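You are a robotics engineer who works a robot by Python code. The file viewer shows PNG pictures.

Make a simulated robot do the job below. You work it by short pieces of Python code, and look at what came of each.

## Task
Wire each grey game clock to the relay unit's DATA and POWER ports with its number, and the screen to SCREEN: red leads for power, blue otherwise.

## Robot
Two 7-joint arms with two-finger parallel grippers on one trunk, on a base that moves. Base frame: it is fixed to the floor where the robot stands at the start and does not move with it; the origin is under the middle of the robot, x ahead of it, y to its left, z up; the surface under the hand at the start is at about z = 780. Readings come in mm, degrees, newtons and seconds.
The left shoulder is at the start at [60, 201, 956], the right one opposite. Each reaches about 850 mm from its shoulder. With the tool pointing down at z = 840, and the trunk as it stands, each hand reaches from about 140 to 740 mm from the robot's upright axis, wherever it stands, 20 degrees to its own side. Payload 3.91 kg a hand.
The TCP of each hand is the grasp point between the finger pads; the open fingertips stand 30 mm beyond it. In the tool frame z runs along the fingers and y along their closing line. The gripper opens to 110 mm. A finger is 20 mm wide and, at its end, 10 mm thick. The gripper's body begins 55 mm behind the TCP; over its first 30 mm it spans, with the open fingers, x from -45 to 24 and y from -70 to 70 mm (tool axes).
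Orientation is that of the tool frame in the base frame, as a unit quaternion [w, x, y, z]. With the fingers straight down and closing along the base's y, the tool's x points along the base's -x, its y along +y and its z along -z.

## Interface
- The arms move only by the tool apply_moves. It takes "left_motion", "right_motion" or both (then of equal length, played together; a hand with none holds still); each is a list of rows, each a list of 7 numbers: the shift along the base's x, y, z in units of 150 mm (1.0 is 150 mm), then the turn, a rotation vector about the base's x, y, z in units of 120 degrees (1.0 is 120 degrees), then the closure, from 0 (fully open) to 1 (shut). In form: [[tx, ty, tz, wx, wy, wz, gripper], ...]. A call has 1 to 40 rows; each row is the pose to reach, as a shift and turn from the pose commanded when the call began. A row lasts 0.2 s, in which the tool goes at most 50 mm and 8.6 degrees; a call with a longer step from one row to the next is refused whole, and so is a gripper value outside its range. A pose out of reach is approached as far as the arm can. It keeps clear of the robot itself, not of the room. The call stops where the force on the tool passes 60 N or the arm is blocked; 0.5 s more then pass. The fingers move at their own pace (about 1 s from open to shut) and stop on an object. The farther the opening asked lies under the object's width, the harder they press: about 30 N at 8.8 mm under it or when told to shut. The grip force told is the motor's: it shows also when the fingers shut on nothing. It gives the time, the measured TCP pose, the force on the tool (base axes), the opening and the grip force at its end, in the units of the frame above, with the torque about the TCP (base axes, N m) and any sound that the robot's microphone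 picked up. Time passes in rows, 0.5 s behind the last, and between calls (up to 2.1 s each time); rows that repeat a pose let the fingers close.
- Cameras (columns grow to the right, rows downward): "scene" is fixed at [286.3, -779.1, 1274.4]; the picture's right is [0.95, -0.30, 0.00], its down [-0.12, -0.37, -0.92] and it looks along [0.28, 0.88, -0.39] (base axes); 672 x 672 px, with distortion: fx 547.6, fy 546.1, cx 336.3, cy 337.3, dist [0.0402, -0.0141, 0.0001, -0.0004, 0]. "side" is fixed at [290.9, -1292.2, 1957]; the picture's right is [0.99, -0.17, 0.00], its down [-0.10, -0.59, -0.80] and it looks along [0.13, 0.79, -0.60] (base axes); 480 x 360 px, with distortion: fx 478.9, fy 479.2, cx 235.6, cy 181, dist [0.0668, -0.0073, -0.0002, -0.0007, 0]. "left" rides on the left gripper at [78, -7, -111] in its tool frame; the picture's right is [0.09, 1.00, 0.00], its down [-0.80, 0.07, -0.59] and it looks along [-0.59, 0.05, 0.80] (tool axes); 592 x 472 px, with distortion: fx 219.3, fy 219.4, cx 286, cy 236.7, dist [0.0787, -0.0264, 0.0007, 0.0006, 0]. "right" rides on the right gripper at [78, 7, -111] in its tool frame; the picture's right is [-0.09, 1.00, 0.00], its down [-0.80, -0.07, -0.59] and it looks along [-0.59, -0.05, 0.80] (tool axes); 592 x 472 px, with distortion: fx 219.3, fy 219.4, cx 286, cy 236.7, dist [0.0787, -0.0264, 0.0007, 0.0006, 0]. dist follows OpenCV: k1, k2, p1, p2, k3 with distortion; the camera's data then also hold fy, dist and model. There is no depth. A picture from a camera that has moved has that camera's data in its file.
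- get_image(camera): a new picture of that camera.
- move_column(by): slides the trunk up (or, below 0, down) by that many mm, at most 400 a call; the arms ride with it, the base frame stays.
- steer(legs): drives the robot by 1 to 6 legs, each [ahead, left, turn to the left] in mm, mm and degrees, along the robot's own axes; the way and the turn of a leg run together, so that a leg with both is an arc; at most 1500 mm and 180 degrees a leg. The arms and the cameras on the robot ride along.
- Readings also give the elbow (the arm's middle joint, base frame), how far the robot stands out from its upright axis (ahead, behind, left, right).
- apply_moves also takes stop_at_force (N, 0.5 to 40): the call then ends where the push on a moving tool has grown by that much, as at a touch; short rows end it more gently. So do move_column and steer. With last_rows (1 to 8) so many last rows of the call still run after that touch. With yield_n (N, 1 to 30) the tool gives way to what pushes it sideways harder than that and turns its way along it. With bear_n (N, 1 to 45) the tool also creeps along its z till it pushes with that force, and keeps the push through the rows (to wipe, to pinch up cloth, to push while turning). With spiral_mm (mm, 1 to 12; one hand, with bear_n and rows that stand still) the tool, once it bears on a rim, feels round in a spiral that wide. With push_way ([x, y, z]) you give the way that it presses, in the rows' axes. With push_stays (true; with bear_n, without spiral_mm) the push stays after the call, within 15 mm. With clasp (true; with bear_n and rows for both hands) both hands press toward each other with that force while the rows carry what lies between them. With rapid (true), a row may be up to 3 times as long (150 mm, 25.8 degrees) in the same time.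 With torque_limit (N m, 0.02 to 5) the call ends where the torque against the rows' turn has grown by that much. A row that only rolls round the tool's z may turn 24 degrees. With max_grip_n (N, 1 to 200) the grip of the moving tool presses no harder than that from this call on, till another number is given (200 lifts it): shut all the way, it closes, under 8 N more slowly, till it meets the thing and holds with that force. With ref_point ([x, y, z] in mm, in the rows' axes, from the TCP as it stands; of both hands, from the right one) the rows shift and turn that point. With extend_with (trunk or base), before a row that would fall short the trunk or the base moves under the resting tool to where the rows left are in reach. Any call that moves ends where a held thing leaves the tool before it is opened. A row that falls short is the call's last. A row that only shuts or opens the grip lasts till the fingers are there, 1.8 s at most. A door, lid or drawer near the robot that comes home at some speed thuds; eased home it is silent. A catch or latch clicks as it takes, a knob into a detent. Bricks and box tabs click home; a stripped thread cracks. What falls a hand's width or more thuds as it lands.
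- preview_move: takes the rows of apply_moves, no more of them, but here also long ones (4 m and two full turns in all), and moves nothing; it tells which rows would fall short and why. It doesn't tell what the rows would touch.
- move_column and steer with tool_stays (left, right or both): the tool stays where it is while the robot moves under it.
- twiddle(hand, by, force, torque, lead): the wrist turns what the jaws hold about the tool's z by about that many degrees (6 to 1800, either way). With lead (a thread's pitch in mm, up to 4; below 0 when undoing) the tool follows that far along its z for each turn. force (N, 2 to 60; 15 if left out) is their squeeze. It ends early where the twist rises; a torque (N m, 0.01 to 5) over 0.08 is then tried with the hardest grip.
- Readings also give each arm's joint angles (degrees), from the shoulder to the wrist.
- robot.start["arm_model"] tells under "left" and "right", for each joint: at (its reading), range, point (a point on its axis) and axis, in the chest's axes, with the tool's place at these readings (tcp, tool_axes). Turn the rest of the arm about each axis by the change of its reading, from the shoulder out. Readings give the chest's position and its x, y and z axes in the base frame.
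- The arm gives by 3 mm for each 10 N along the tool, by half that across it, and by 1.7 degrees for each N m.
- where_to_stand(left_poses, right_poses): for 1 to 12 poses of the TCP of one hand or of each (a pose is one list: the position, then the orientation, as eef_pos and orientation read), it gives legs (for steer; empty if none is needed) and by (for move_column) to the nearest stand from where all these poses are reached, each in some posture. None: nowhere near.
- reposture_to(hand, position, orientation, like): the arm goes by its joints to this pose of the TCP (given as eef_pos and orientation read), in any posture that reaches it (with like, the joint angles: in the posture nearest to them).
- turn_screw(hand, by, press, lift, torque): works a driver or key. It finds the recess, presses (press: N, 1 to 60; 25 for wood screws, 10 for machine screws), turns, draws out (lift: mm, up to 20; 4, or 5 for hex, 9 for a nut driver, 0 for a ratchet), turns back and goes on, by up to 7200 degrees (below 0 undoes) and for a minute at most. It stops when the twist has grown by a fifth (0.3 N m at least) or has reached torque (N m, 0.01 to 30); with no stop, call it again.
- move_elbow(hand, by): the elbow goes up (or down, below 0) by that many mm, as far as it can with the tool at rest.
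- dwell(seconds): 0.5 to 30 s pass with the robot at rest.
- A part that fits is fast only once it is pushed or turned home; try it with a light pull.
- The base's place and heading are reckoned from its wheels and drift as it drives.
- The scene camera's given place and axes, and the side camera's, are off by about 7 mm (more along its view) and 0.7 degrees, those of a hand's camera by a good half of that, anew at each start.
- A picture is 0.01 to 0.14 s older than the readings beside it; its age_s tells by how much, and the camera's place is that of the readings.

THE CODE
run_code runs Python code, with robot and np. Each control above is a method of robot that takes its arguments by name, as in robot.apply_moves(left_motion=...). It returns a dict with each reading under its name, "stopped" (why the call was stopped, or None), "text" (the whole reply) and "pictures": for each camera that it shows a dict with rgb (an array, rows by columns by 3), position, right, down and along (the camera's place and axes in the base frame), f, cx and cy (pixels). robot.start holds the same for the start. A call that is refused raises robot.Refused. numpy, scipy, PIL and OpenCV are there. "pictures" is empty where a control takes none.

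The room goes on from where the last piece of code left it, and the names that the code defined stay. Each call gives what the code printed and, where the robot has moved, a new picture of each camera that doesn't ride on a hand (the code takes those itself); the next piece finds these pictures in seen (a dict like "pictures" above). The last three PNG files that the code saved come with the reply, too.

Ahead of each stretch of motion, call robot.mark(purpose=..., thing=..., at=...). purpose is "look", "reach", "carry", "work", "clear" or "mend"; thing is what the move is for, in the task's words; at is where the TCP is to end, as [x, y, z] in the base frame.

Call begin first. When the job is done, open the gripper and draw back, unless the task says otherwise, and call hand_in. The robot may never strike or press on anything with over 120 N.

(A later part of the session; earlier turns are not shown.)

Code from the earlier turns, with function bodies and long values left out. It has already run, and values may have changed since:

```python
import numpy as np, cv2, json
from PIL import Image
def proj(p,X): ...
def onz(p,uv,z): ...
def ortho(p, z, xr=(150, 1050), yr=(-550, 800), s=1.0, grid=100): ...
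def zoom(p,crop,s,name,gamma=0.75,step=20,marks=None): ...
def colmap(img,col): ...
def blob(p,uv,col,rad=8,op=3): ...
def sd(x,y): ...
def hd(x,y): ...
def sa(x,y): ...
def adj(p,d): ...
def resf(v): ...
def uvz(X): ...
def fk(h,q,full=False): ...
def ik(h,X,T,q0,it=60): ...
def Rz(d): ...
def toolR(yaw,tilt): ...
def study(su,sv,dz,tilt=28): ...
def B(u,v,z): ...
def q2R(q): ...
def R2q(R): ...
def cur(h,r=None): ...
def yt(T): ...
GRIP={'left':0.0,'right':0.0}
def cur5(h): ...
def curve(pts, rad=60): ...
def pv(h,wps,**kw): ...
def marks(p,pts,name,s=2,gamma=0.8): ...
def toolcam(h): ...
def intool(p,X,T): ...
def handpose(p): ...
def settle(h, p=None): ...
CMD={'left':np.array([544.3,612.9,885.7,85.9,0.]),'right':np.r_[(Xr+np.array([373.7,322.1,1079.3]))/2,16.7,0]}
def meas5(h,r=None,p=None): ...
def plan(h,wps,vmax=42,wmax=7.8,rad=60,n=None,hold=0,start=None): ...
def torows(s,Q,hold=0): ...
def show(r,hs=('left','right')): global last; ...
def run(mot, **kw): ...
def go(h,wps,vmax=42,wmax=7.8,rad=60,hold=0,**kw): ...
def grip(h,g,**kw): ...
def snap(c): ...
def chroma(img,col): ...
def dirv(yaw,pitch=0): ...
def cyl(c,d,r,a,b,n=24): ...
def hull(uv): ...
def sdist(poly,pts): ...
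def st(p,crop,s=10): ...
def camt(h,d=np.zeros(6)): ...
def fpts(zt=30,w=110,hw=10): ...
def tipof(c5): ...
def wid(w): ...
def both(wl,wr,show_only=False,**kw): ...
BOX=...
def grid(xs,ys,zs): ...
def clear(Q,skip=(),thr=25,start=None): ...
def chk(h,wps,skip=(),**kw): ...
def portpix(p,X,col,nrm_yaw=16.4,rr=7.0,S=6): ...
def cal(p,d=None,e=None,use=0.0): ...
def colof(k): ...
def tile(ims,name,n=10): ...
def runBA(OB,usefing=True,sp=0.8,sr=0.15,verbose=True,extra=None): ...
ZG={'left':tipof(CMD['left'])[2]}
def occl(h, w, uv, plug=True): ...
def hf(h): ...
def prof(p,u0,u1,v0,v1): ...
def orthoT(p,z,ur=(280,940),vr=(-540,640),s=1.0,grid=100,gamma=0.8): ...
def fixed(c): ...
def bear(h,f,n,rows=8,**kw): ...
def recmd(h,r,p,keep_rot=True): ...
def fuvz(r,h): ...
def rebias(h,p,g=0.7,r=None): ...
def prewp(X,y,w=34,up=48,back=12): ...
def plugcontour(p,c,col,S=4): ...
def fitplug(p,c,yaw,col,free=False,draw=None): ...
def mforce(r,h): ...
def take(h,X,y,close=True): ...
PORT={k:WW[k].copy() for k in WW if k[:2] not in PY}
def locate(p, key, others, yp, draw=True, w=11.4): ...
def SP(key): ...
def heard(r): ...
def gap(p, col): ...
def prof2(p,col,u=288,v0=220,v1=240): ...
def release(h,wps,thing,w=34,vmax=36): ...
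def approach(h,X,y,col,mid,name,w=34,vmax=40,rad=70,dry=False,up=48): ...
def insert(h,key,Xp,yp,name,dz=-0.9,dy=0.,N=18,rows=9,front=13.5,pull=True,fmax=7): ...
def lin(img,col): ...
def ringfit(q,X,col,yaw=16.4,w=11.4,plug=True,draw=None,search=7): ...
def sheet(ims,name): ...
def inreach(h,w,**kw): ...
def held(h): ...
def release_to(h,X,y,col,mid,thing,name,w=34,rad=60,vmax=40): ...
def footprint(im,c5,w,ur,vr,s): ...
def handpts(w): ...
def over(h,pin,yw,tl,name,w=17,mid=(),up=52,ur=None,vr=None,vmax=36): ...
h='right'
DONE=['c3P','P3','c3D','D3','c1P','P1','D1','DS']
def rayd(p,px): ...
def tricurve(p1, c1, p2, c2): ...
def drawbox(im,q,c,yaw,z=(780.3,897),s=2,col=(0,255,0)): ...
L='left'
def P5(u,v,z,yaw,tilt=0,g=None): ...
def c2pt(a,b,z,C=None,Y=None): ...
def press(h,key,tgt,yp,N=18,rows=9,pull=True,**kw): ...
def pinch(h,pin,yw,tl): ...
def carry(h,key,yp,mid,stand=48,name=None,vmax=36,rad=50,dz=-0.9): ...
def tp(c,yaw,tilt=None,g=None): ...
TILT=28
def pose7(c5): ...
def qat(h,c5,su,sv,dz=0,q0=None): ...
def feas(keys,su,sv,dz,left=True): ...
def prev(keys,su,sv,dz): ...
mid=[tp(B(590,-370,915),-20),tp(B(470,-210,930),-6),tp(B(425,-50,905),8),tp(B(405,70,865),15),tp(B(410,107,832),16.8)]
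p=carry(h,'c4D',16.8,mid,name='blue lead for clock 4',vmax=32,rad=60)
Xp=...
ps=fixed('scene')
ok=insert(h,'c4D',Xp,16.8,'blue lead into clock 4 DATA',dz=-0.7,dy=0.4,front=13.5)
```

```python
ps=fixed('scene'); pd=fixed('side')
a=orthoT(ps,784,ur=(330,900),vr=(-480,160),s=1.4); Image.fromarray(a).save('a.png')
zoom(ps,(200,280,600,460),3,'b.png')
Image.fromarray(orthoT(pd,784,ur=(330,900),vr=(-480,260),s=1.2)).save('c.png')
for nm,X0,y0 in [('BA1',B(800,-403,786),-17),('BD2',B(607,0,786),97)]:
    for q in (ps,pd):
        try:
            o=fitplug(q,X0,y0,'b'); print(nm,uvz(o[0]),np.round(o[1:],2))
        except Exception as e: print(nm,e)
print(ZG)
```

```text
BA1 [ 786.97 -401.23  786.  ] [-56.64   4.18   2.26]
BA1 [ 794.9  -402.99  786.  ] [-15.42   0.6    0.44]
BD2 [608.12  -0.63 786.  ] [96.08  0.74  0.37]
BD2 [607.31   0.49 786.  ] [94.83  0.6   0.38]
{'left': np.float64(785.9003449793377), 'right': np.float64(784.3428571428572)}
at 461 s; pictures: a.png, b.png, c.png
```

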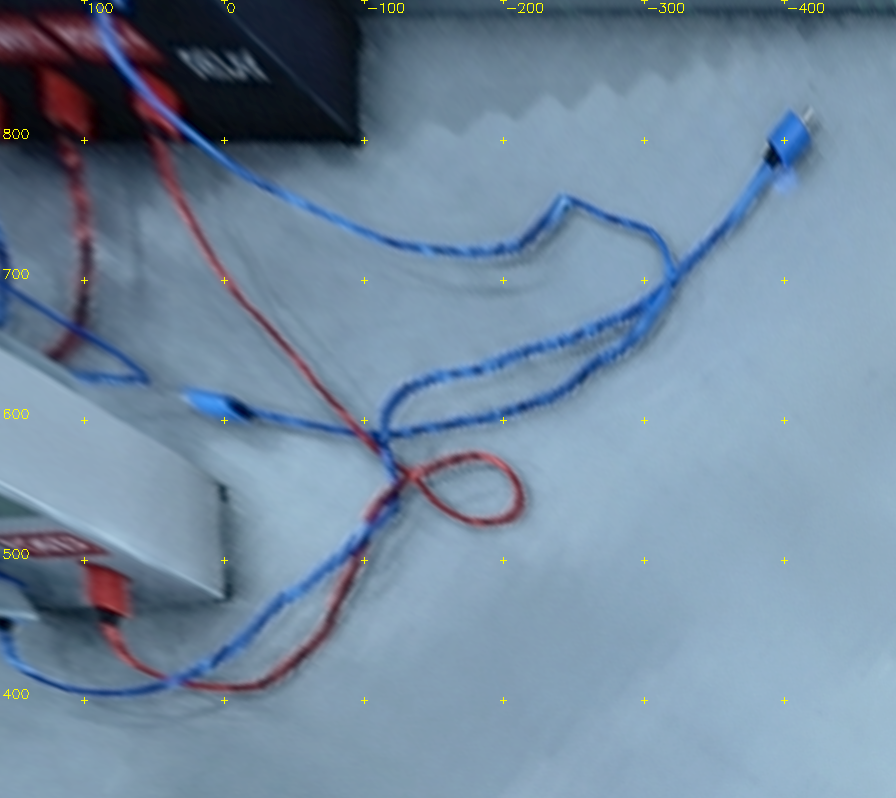

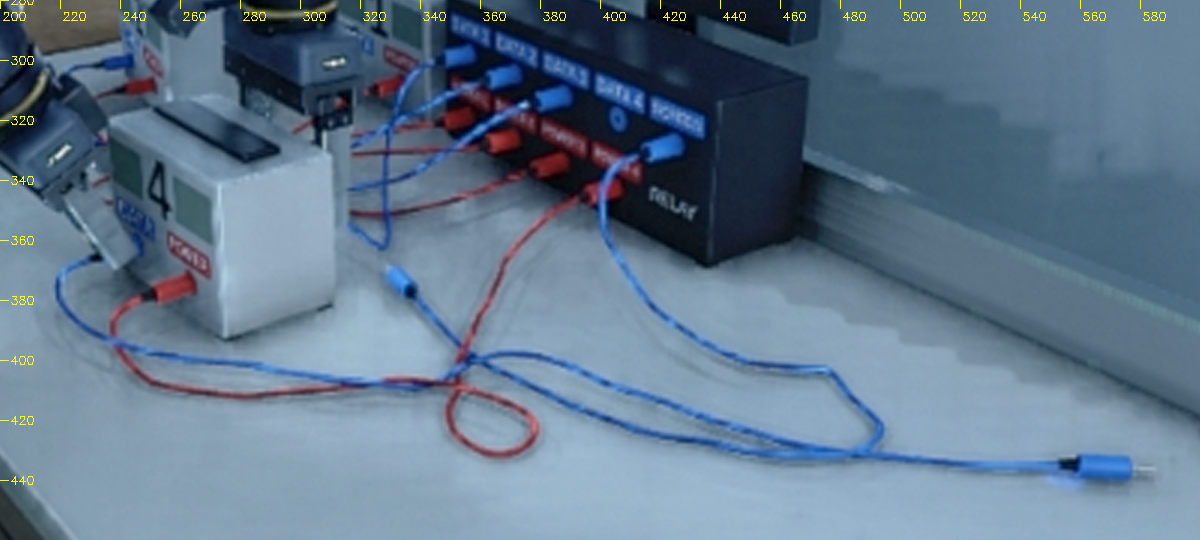

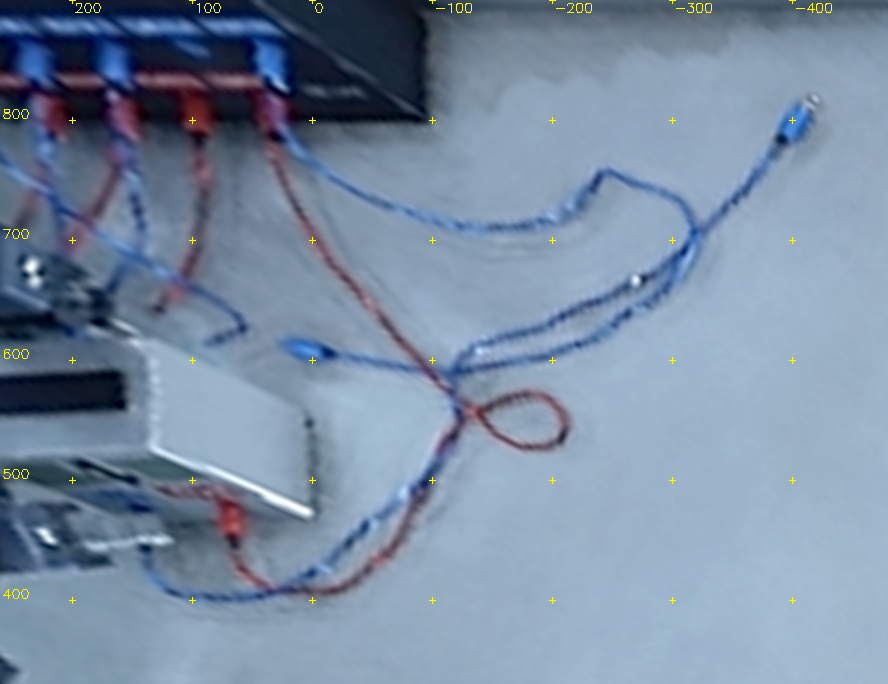

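```python
X=B(799,-403,786); y=-16.
t0=tipof(CMD[h]); f=dirv(CMD[h][3])
wr=[tp(t0-f*26+[0,0,60],16.8,TILT,wid(34)), tp(B(425,-20,900),8,TILT,wid(34)), tp(B(600,-270,900),-8,TILT,wid(34)), prewp(X,y,34,48)]
ul=uvz(CMD[L][:3]); print(ul)
wl=[P5(ul[0]+8,ul[1],870,16.4,0,GRIP[L]),P5(ul[0]+8,ul[1],975,16.4,0,GRIP[L]),P5(520,330,1010,16.4,0,GRIP[L])]
chk(h,wr,rad=60,vmax=40); chk(L,wl,rad=60,vmax=40)
both(wl,wr,show_only=True,rad=60,vmax=40)
```

```text
[571.  76. 858.]
right 20 rows clear: {('finger', 'c4'): (10.3, 0), ('body', 'c4'): (19.6, 0)}
left 11 rows clear: {('finger', 'c4'): (8.2, 0), ('body', 'c4'): (13.4, 0)}
20 every row is in reach
at 461 s; pictures: scene, side
```

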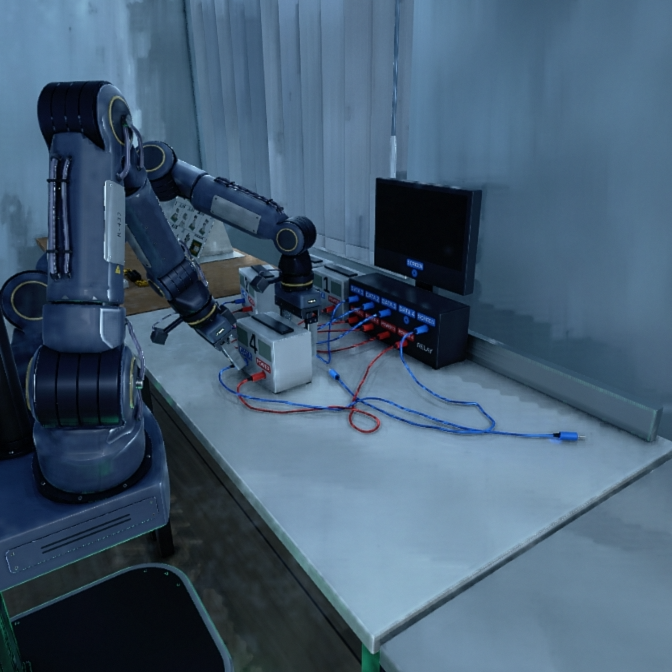

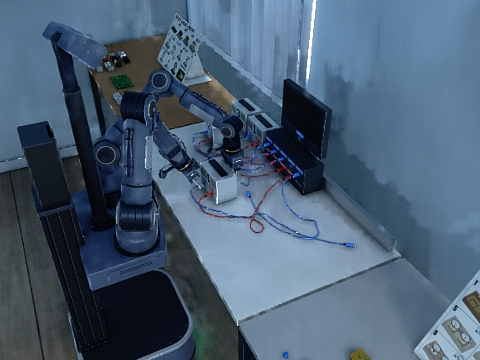

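```python
robot.mark(purpose='clear',thing='blue lead in clock 4 DATA',at=[float(v) for v in wr[0][:3]])
r=grip(h,wid(34)); p=snap(h); rebias(h,p,0.7); t0=tipof(CMD[h])
wr[0]=tp(t0-f*26+[0,0,60],16.8,TILT,wid(34))
robot.mark(purpose='reach',thing="other end of clock 4's blue lead",at=tp(X,y)[:3])
r=both(wl,wr,rad=60,vmax=40)
p=snap(h); D=[]
o=fitplug(cal(p,use=1),X,y,'b',draw=D); print('  plug',uvz(o[0]),np.round(o[1:],2),'shift',((o[0]-X)@Rz(y)).round(1))
sheet(D+[cv2.resize(zoom(p,(146,0,446,300),1,None,step=0),(300,300))],'a.png'); X,y=o[0],o[1]
zoom(p,(0,0,592,472),2,'b.png')
```

```text
t 461.9 stop None | right uvz [434.5 112.  835.7] yaw 17.1 tilt 28.4 dev [-0.7  2.3  0.5  0.3  0.4] F [-0.5, -0.6, 0.4] T [0.02, 0.04, -0.02] w 33.7 g 0.2 q [-69  40 -23 123 -53  25  96]
 pic 157 right dev [-1.3  1.6  0.3  0.2  0.3]
t 466.4 stop None | left uvz [ 518.8  331.  1009.3] yaw 16.7 tilt -0.1 dev [-1.5  0.6 -0.7  0.3 -0.1] F [0.4, 0.3, -0.5] T [0.0, -0.02, -0.01] w 85.9 g 0.1 q [ 18  16  30  89 -28  83  16]
t 466.4 stop None | right uvz [ 778.3 -387.9  859.2] yaw -15.8 tilt 28.0 dev [ 1.   1.4 -1.3  0.2  0. ] F [0.0, -0.5, -0.6] T [0.02, -0.02, 0.01] w 33.7 g 0.1 q [ 10  55 -22  45  -8  47  15]
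 pic 158 right dev [ 0.5  1.4 -1.5  0.2 -0.1]
  plug [ 796.75 -405.72  786.  ] [-25.67   0.89   0.3 ] shift [-0.4 -3.5  0. ]
at 466 s; pictures: scene, side, a.png, b.png
```

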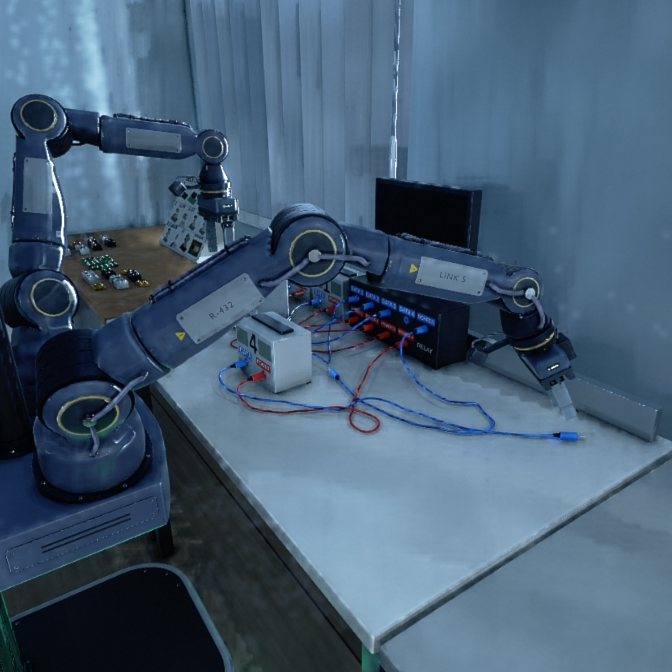

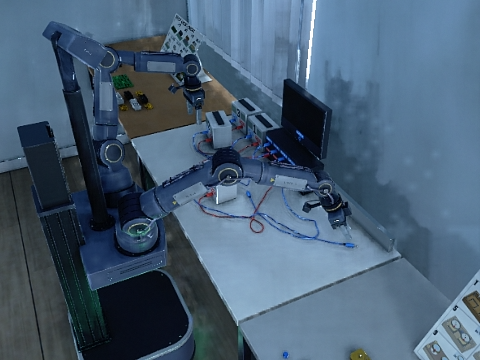

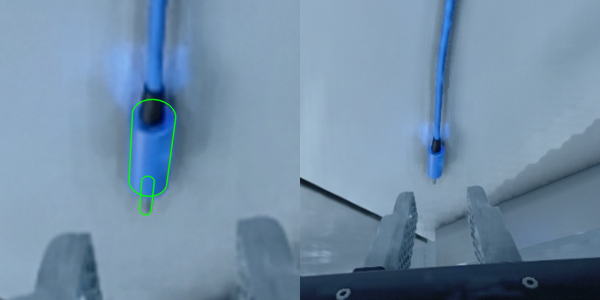

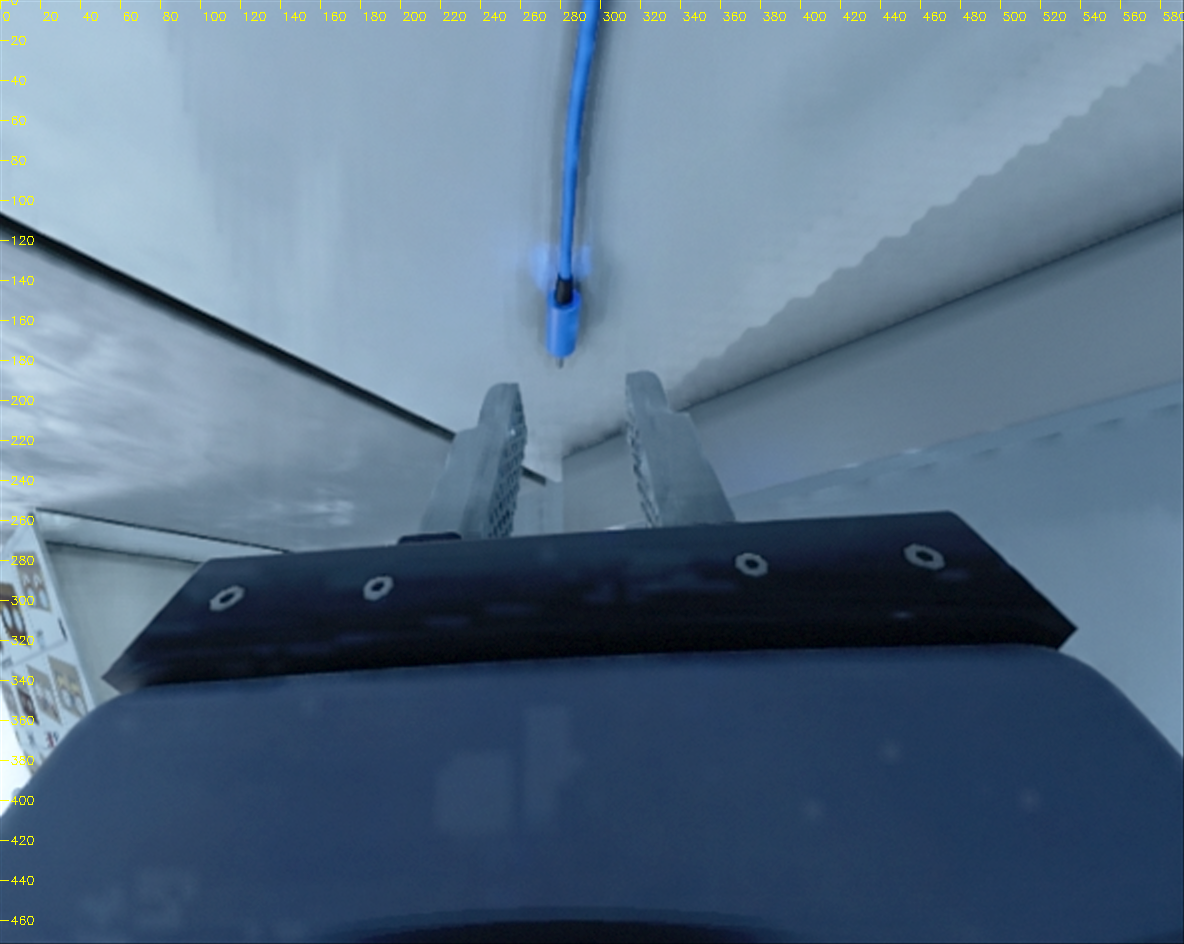

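```python
y=-20.
p=take(h,X+dirv(y)*0.7,y); print(held(h))
sheet([st(p,(235,150,345,260),5)],'a.png')
```

```text
t 468.1 stop None | right uvz [ 786.5 -398.4  809.5] yaw -20.0 tilt 28.6 dev [ 0.7 -0.4 -0.4  0.   0.6] F [-1.3, -0.8, 5.8] T [-0.01, 0.05, 0.01] w 33.4 g 0.1 q [ 11  62 -23  40  -8  45  20]
  Fz 3.77
t 469.1 stop None | right uvz [ 786.2 -398.7  809.5] yaw -20.0 tilt 28.6 dev [ 0.5 -0.8 -1.7  0.   0.6] F [0.6, 0.1, 2.9] T [0.0, 0.0, 0.03] w 11.8 g 30.0 q [ 11  62 -23  41  -8  45  20]
  tip z 784.6821428571429
 pic 159 right dev [-0.8 -0.4 -0.  -0.1  0.4]
True
at 469 s; pictures: scene, side, a.png
```

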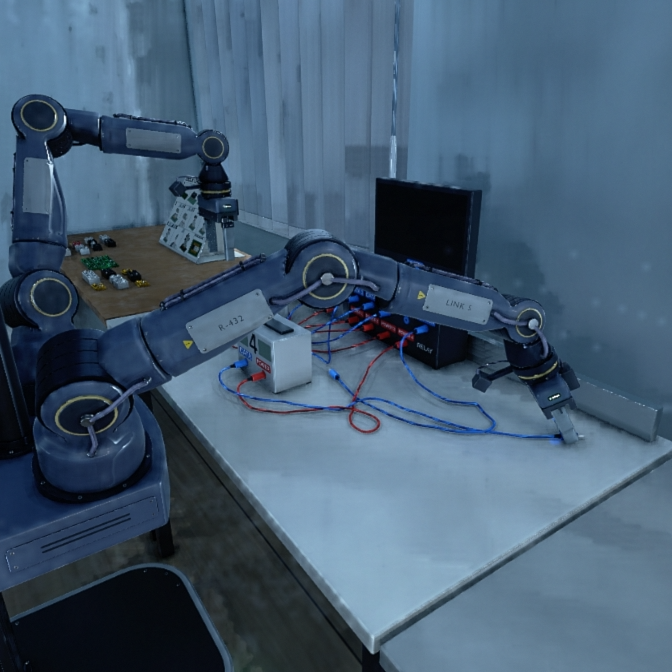

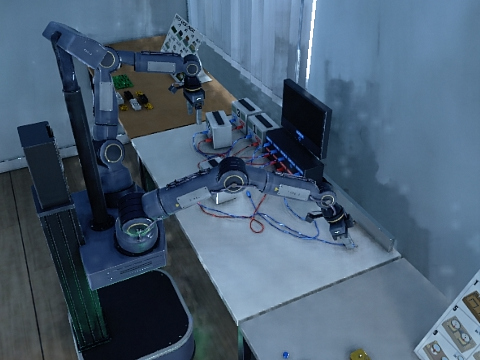

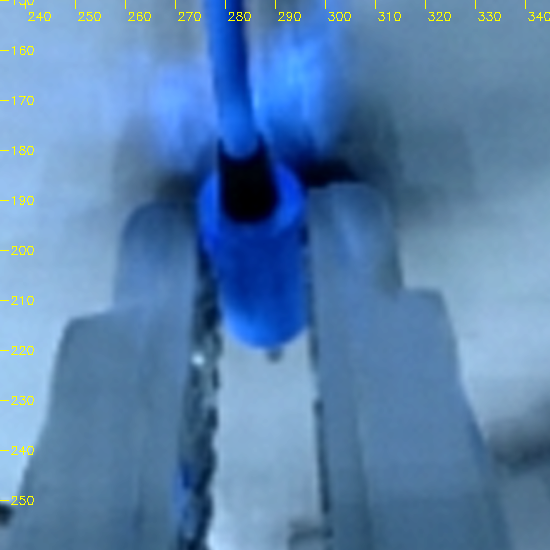

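```python
t0=tipof(CMD[h]); yp=16.7
pre=PORT['D4']-dirv(yp)*48+[0,0,-0.9]
mid=[tp(B(735,-290,885),-8),tp(B(705,-130,905),8),tp(B(725,-10,895),yp)]
robot.mark(purpose='carry',thing="clock 4's blue lead to DATA 4",at=tp(PORT['D4']-dirv(yp)*13,yp)[:3])
r=go(h,[tp(t0+[0,0,50]-dirv(y)*10,y)],vmax=16)
if held(h) and not last['stopped']:
    p=carry(h,'D4',yp,mid,name="clock 4's blue lead to DATA 4",vmax=30)
    if held(h) and not last['stopped']:
        Xp,ypp=locate(p,'D4',[],yp)
    zoom(p,(0,0,592,472),2,'b.png')
```

```text
t 470.5 stop None | right uvz [ 778.9 -393.3  861. ] yaw -19.9 tilt 28.6 dev [ 1.4 -1.1 -0.2  0.1  0.6] F [0.5, 0.3, 0.1] T [-0.01, 0.0, 0.03] w 11.8 g 30.3 q [  9  56 -24  43  -9  48  20]
right 17 rows clear: {}
t 475.0 stop None | right uvz [736.    1.  889.2] yaw 16.5 tilt 28.5 dev [ 3.4 -0.6 -0.2 -0.2  0.5] F [-0.2, 0.6, -0.1] T [0.0, 0.0, -0.04] w 11.8 g 30.1 q [-27  50 -19  72 -19  38  26]
 pic 160 right dev [ 2.5 -1.1  0.3 -0.2  0.4]
   D4 [293.08 232.87] 1.035 45 0.1
  port [792.62   4.78 863.84] yaw 16.7 +- [4.   1.16 2.   3.  ] res [0. 0. 0. 0.] rel to tip [45.56  1.89  0.9 ]
at 475 s; pictures: scene, side, a.png, b.png
```

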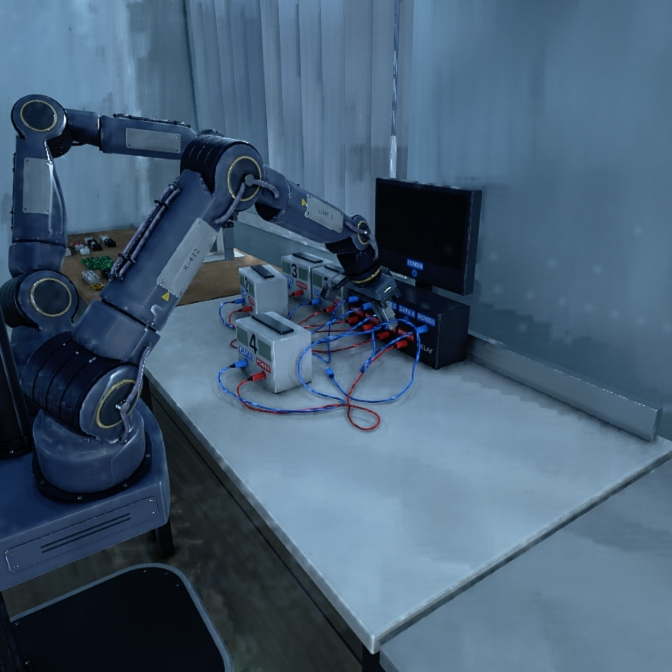

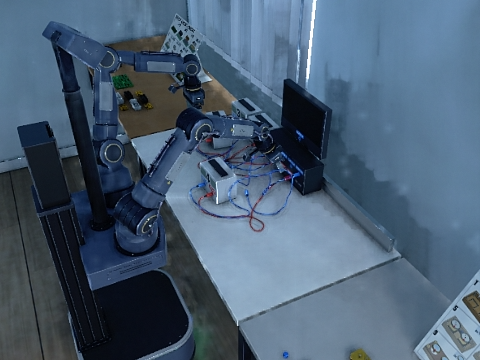

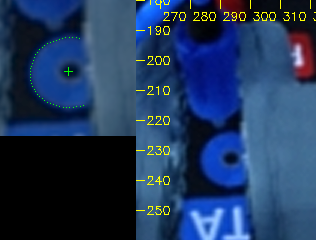

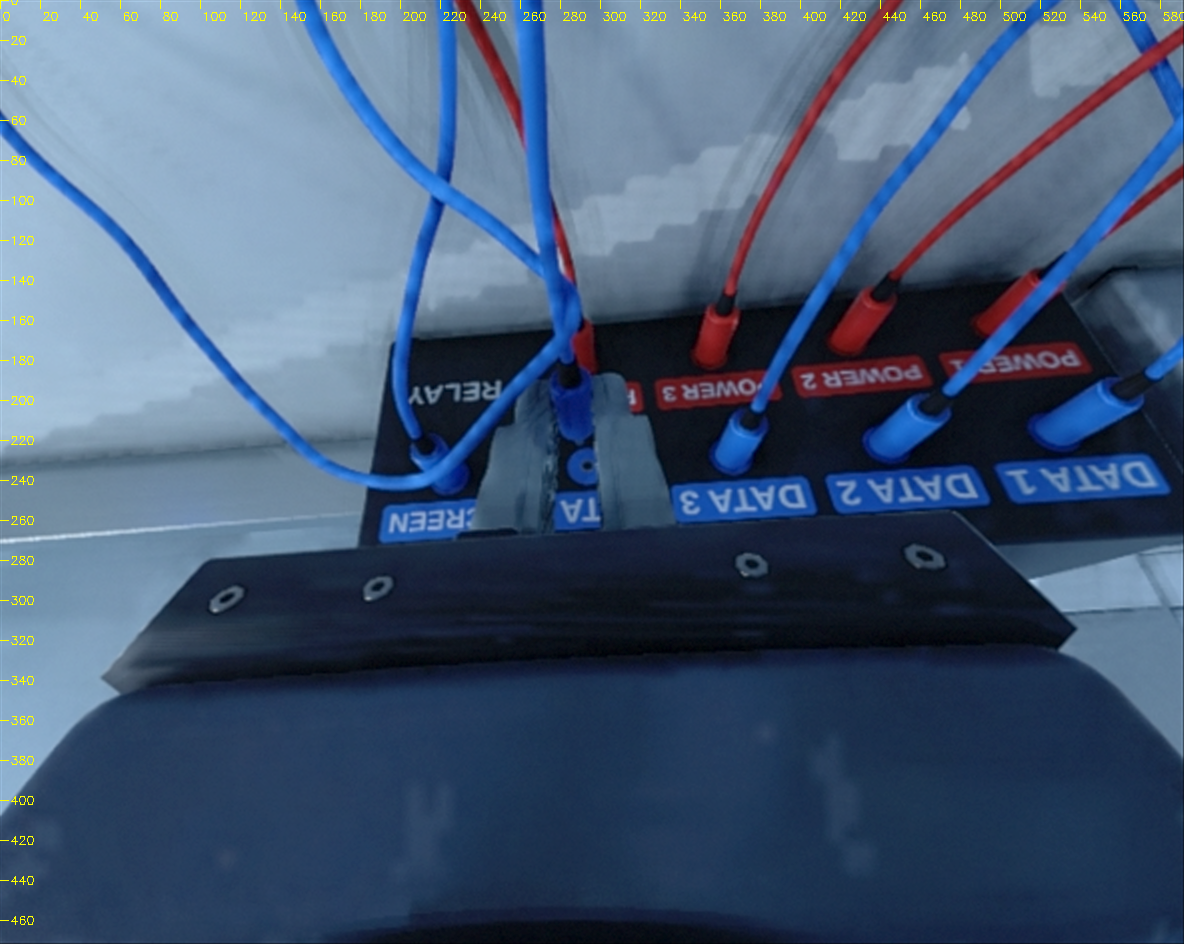

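```python
PULL=4
ok=insert(h,'D4',Xp,16.7,"clock 4's blue lead into DATA 4",dz=-0.7,dy=0.4,front=12.5)
print(ok,last['stopped'],uvz(tipof(CMD[h])))
```

```text
t 477.1 stop None | right uvz [761.6   1.7 888.6] yaw 16.6 tilt 28.0 dev [ 1.9 -2.8 -1.  -0.1 -0. ] F [-2.1, -0.3, -2.6] T [-0.09, 0.15, 0.02] w 11.8 g 29.9 q [-25  54 -17  64 -18  42  24]
  lead-in force [-2.1 -0.3 -1.8]
t 479.4 stop None | right uvz [773.8   2.  890. ] yaw 16.8 tilt 27.5 dev [13.5  0.9  0.4  0.1 -0.5] F [-12.2, -5.4, -0.1] T [-0.16, 0.29, -0.08] w 11.8 g 30.5 q [-23  56 -16  59 -17  45  22]
  # heard: snap
 pic 161 right dev [12.6  2.3  0.5  0.  -0.6]
  heard ['heard: snap'] F [-13.2  -1.7  -0.1] tip to first port place -5.3
t 480.9 stop None | right uvz [770.8   2.  888.3] yaw 17.0 tilt 28.6 dev [ 2.2 -2.5 -1.3  0.3  0.6] F [3.7, 1.0, -2.4] T [-0.01, -0.02, -0.04] w 11.8 g 30.8 q [-24  55 -17  61 -18  42  23]
  pull [ 3.9 -0.5 -2.4] []
 pic 162 right dev [ 1.9 -2.6 -2.   0.2  0.3]
True None [783.56   5.13 863.14]
at 481 s; pictures: scene, side, b.png
```

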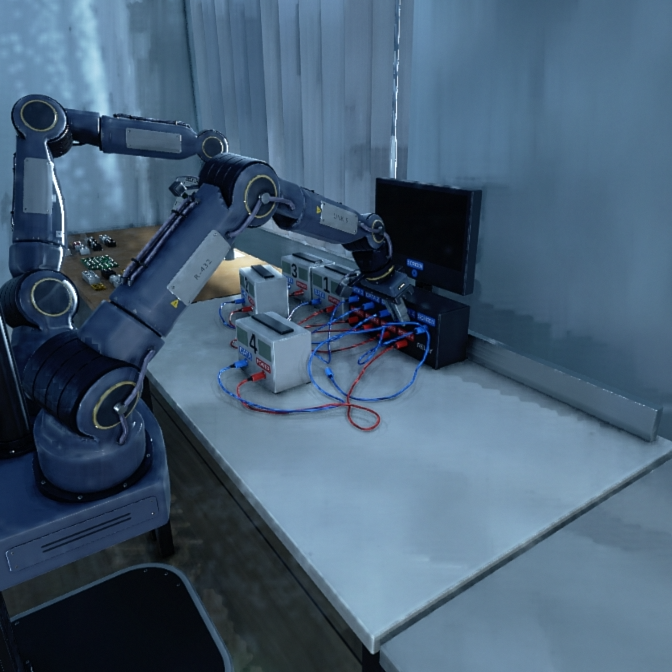

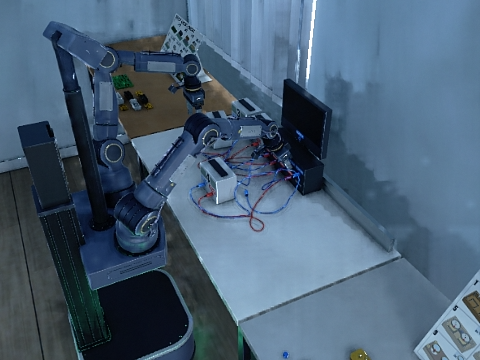

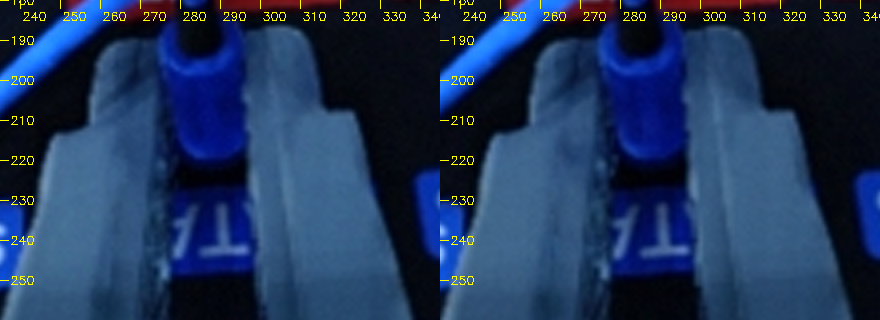

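```python
DONE.append('D4')
ps2=fixed('scene'); pd2=fixed('side')
zoom(ps2,(280,290,480,440),6,'a.png',step=10)
zoom(pd2,(210,140,330,240),9,'b.png',step=10)
p=snap(h); zoom(p,(0,0,592,300),2,'c.png')
for q in (ps2,pd2):
    try:
        o=fitplug(q,B(600,-12,786),97,'b'); print(uvz(o[0]),np.round(o[1:],2))
    except Exception as e: print(e)
# relay shift check
a=cv2.cvtColor(ps['rgb'],cv2.COLOR_RGB2GRAY).astype(np.float32); b=cv2.cvtColor(ps2['rgb'],cv2.COLOR_RGB2GRAY).astype(np.float32)
for nm,(x0,y0,x1,y1) in {'relay':(432,300,476,372),'screen':(420,180,490,296),'c4':(236,335,300,392)}.items():
    print(nm,cv2.phaseCorrelate(a[y0:y1,x0:x1].copy(),b[y0:y1,x0:x1].copy(),cv2.createHanningWindow((x1-x0,y1-y0),cv2.CV_32F)))
```

```text
pic 163 right dev [ 1.9 -2.6 -2.   0.2  0.3]
[603.24  10.52 786.  ] [87.89  0.69  0.38]
[602.17  11.65 786.  ] [84.12  0.68  0.44]
relay ((0.4154493522775269, 0.011997140208208634), 1.0205386442166788)
screen ((-0.28439682590934723, 0.06067770810690121), 0.8926597586384526)
c4 ((-0.05505098399677166, -0.048065198138605325), 0.8798793577899535)
at 481 s; pictures: a.png, b.png, c.png
```

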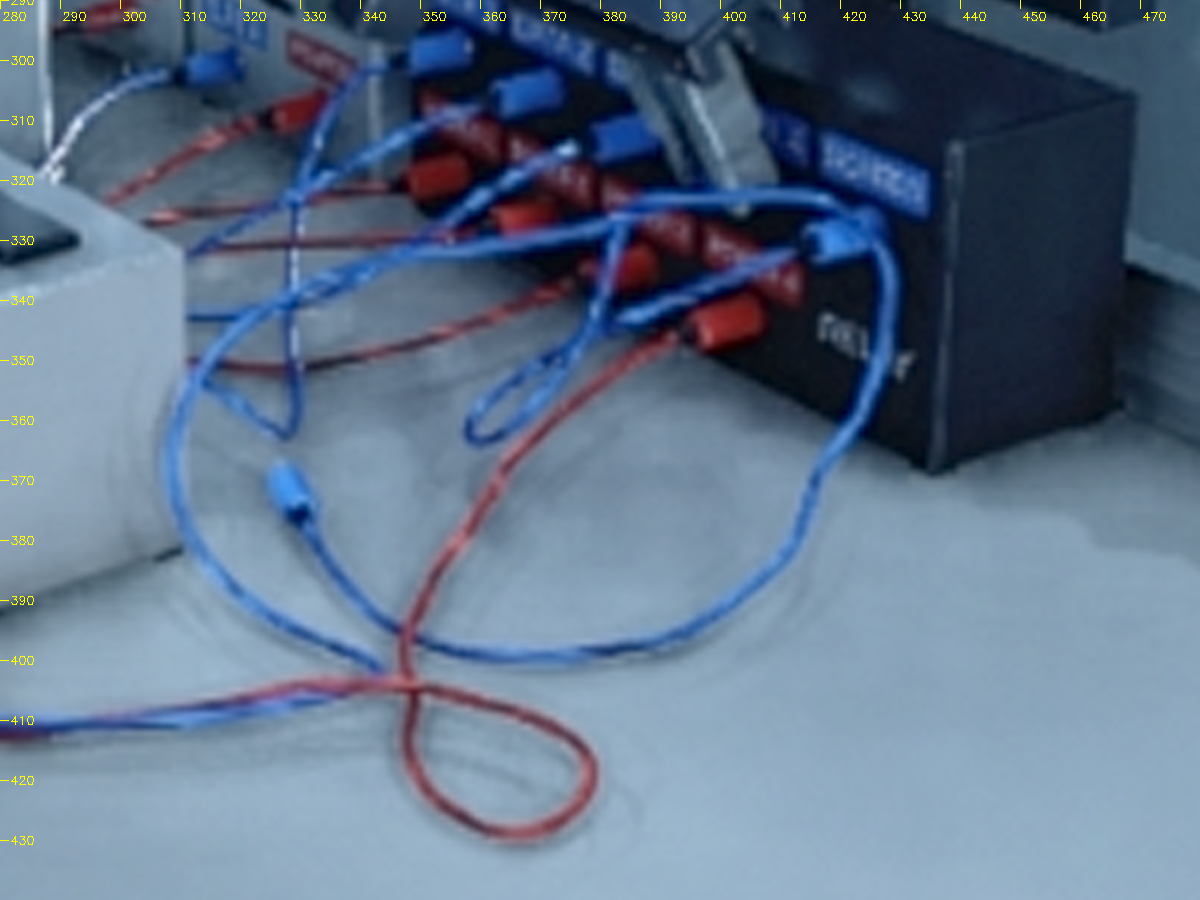

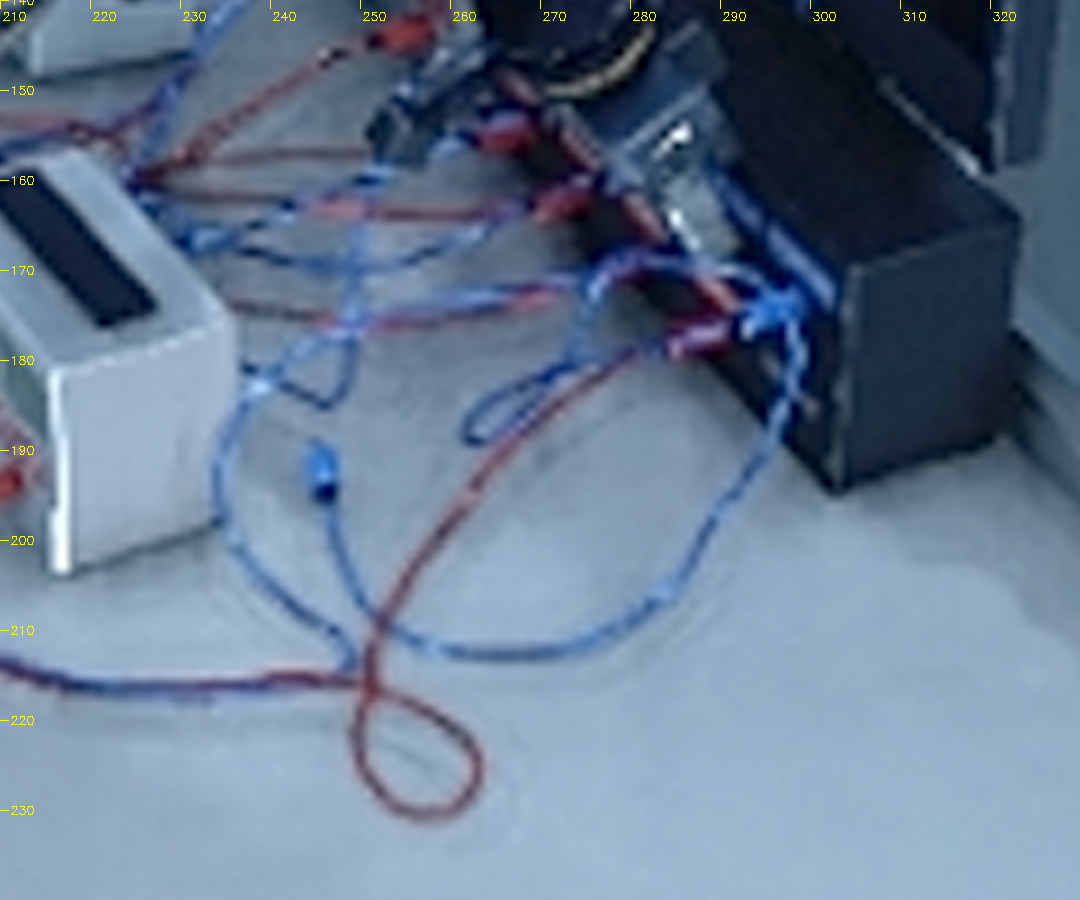

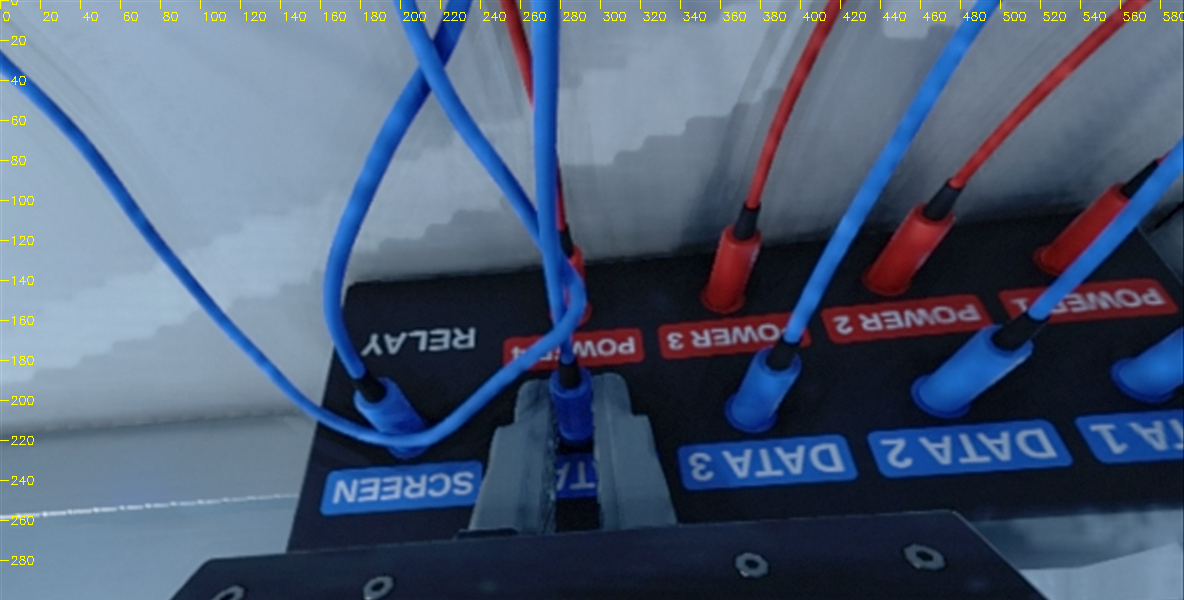

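```python
def tricurve(ca,cb,pa,pb):
    cb=np.array(cb,float); cbi=np.vstack([np.linspace(a,b,30) for a,b in zip(cb[:-1],cb[1:])]); out=[]
    for uv in ca:
        zs=np.arange(778,900,1.); Xs=np.array([onz(pa,uv,z) for z in zs]); pr=proj(pb,Xs)
        d=np.linalg.norm(pr[:,None]-cbi[None],axis=2).min(1); i=d.argmin(); out.append(Xs[i]); ok_=zs[d<0.6]
        print(uv,uvz(Xs[i]),d[i].round(2),(ok_.min(),ok_.max()) if len(ok_) else None)
    return np.array(out)
ca=[(380,327),(363.3,330.5),(346.7,333),(330,339.2),(318.3,345),(310.8,356.7),(309.2,368.3),(312.5,381.7),(321.7,390.8),(335,397.5),(344,401.3)]
cb=[(275.6,171.7),(265.6,173.1),(254.4,175),(244.4,178.3),(238.3,183.3),(234.4,191.1),(235.6,200),(241.1,206.1),(248.3,211.1),(248.9,213.9)]
arc=tricurve(ca,cb,ps2,pd2)
X=B(602.7,11,786)
for yy in (70,80,87,95,100,105):
    print(yy,end=''); clear([tp(X-[0,0,1.5],yy,TILT,wid(30))],thr=30)
```

```text
(380, 327) [713.74 -14.12 870.  ] 0.06 (np.float64(867.0), np.float64(874.0))
(363.3, 330.5) [681.48  -0.2  865.  ] 0.12 (np.float64(862.0), np.float64(869.0))
(346.7, 333) [642.84   3.81 867.  ] 0.14 (np.float64(864.0), np.float64(871.0))
(330, 339.2) [607.72  11.81 859.  ] 0.07 (np.float64(855.0), np.float64(863.0))
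(318.3, 345) [569.08  -5.88 862.  ] 0.09 (np.float64(854.0), np.float64(868.0))
(310.8, 356.7) [517.22 -63.56 872.  ] 0.05 (np.float64(816.0), np.float64(879.0))
(309.2, 368.3) [537.48 -22.37 827.  ] 0.09 (np.float64(817.0), np.float64(834.0))
(312.5, 381.7) [536.4  -35.17 804.  ] 0.07 (np.float64(798.0), np.float64(809.0))
(321.7, 390.8) [547.02 -50.67 788.  ] 0.09 (np.float64(782.0), np.float64(792.0))
(335, 397.5) [559.26 -77.91 782.  ] 0.02 (np.float64(778.0), np.float64(787.0))
(344, 401.3) [ 549.63 -121.78  797.  ] 0.21 (np.float64(792.0), np.float64(801.0))
70 clear: {('finger', 'table'): (-0.7, 0), ('finger', 'c4'): (1.6, 0), ('body', 'c4'): (-25.4, 0), ('wrist', 'c4'): (23.0, 0)}
80 clear: {('finger', 'table'): (-0.7, 0), ('finger', 'c4'): (6.7, 0), ('body', 'c4'): (-22.5, 0), ('wrist', 'c4'): (28.5, 0)}
87 clear: {('finger', 'table'): (-0.7, 0), ('finger', 'c4'): (9.9, 0), ('body', 'c4'): (-18.4, 0)}
95 clear: {('finger', 'table'): (-0.7, 0), ('finger', 'c4'): (13.0, 0), ('body', 'c4'): (-21.0, 0)}
100 clear: {('finger', 'table'): (-0.7, 0), ('finger', 'c4'): (14.4, 0), ('body', 'c4'): (-16.9, 0)}
105 clear: {('finger', 'table'): (-0.7, 0), ('finger', 'c4'): (15.5, 0), ('body', 'c4'): (-10.8, 0)}
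at 481 s; pictures: none, as the robot has not moved
```

```python
Image.fromarray(orthoT(ps2,782,ur=(430,700),vr=(-220,100),s=3,grid=50)).save('a.png')
Image.fromarray(orthoT(pd2,782,ur=(430,700),vr=(-220,100),s=3,grid=50)).save('b.png')
BOX['c4']=[512,73,44,76,780,900,0]
for tl in (40,45,50,55):
  for yy in (92,97,102):
    print(tl,yy,end=''); clear([tp(X+dirv(yy)*3+[0,0,1.5],yy,tl,wid(30))],thr=30)
```

```text
40 92 clear: {('finger', 'table'): (0.6, 0), ('finger', 'c4'): (10.3, 0), ('body', 'c4'): (-14.8, 0)}
40 97 clear: {('finger', 'table'): (0.6, 0), ('finger', 'c4'): (11.8, 0), ('body', 'c4'): (-8.5, 0)}
40 102 clear: {('finger', 'table'): (0.6, 0), ('finger', 'c4'): (13.8, 0), ('body', 'c4'): (-2.3, 0)}
45 92 clear: {('finger', 'table'): (-0.1, 0), ('finger', 'c4'): (9.8, 0), ('body', 'c4'): (-6.9, 0)}
45 97 clear: {('finger', 'table'): (-0.1, 0), ('finger', 'c4'): (11.8, 0), ('body', 'c4'): (-0.5, 0)}
45 102 clear: {('finger', 'table'): (-0.1, 0), ('finger', 'c4'): (13.6, 0), ('body', 'c4'): (5.8, 0)}
50 92 clear: {('finger', 'table'): (-0.7, 0), ('finger', 'c4'): (9.8, 0), ('body', 'c4'): (0.7, 0), ('cam', 'table'): (24.9, 0)}
50 97 clear: {('finger', 'table'): (-0.7, 0), ('finger', 'c4'): (11.8, 0), ('body', 'c4'): (7.3, 0), ('cam', 'table'): (24.9, 0)}
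50 102 clear: {('finger', 'table'): (-0.7, 0), ('finger', 'c4'): (13.6, 0), ('body', 'c4'): (13.7, 0), ('cam', 'table'): (24.9, 0)}
55 92 clear: {('finger', 'table'): (-1.2, 0), ('finger', 'c4'): (9.9, 0), ('body', 'c4'): (8.1, 0), ('cam', 'table'): (10.5, 0)}
55 97 clear: {('finger', 'table'): (-1.2, 0), ('finger', 'c4'): (11.8, 0), ('body', 'c4'): (14.8, 0), ('cam', 'table'): (10.5, 0)}
55 102 clear: {('finger', 'table'): (-1.2, 0), ('finger', 'c4'): (13.5, 0), ('body', 'c4'): (21.3, 0), ('cam', 'table'): (10.5, 0)}
at 481 s; pictures: a.png, b.png
```

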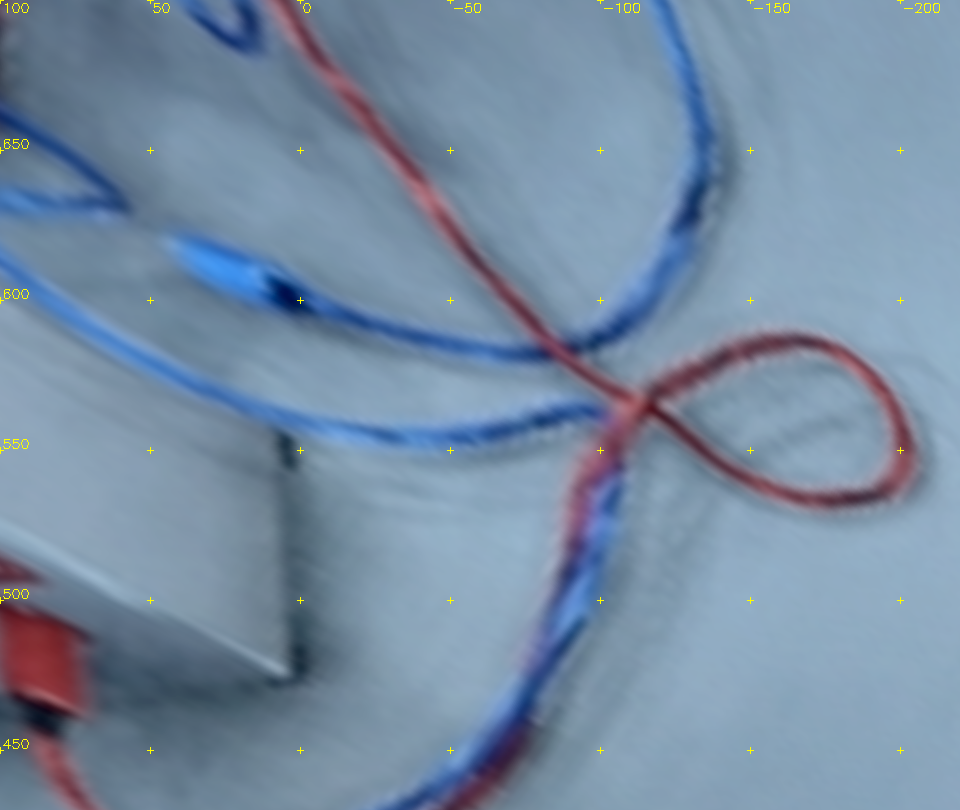

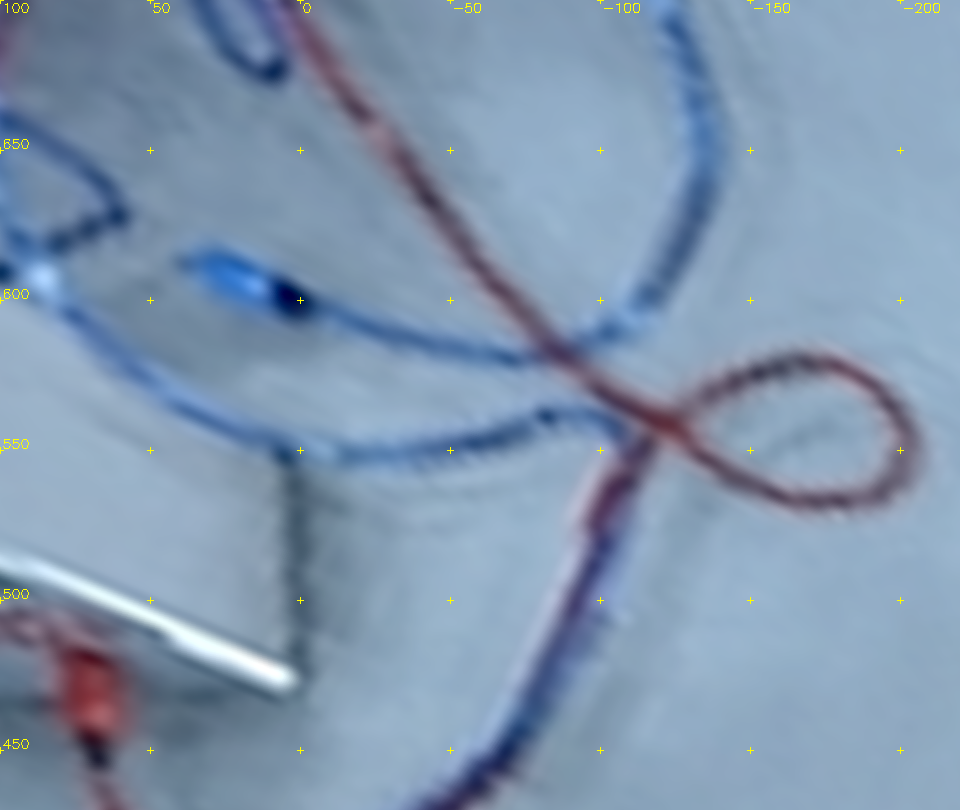

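```python
T2=48; y=98.; X=B(602.7,11,786)
t0=tipof(CMD[h]); f=dirv(16.7); g=wid(32)
wA=[tp(t0-f*26+[0,0,60],16.7,28,g), tp(B(690,-60,945),48,30,g), tp(B(612,-85,890),85,34,g), tp(X-dirv(y)*48+[0,0,44],y,38,g)]
wB=[tp(X-dirv(y)*16+[0,0,16],y,T2,g), tp(X+dirv(y)*3+[0,0,1.3],y,T2,g)]
wC=[tp(X-dirv(y)*45+[0,0,30],y,T2,1), tp(B(620,-70,890),80,T2,1), tp(B(720,-10,950),35,T2,1), tp(PORT['S']-dirv(16.7)*55,16.7,T2,1), tp(PORT['S']-dirv(16.7)*5,16.7,T2,1)]
chk(h,wA,rad=60,vmax=40); chk(h,wA+wB+wC,rad=30,vmax=40)
s=np.r_[CMD[h],GRIP[h]]
Q=np.array(wA+wB+wC); Qd=np.vstack([np.linspace(a,b,4)[1:] for a,b in zip(np.vstack([s,Q[:-1]]),Q)])
print(len(Qd)); r=robot.preview_move(right_motion=torows(s,Qd)); print(r['text'][:1500])
print(uvz(PORT['S']))
```

```text
right 14 rows clear: {('finger', 'rel'): (5.7, 0)}
right 28 rows clear: {('finger', 'rel'): (5.8, 0), ('finger', 'c4'): (11.7, 13), ('finger', 'table'): (4.6, 13), ('body', 'c4'): (12.4, 13), ('finger', 'scr'): (-1.6, 27)}
33
every row is in reach
[858.25  53.15 947.62]
at 481 s; pictures: scene, side
```

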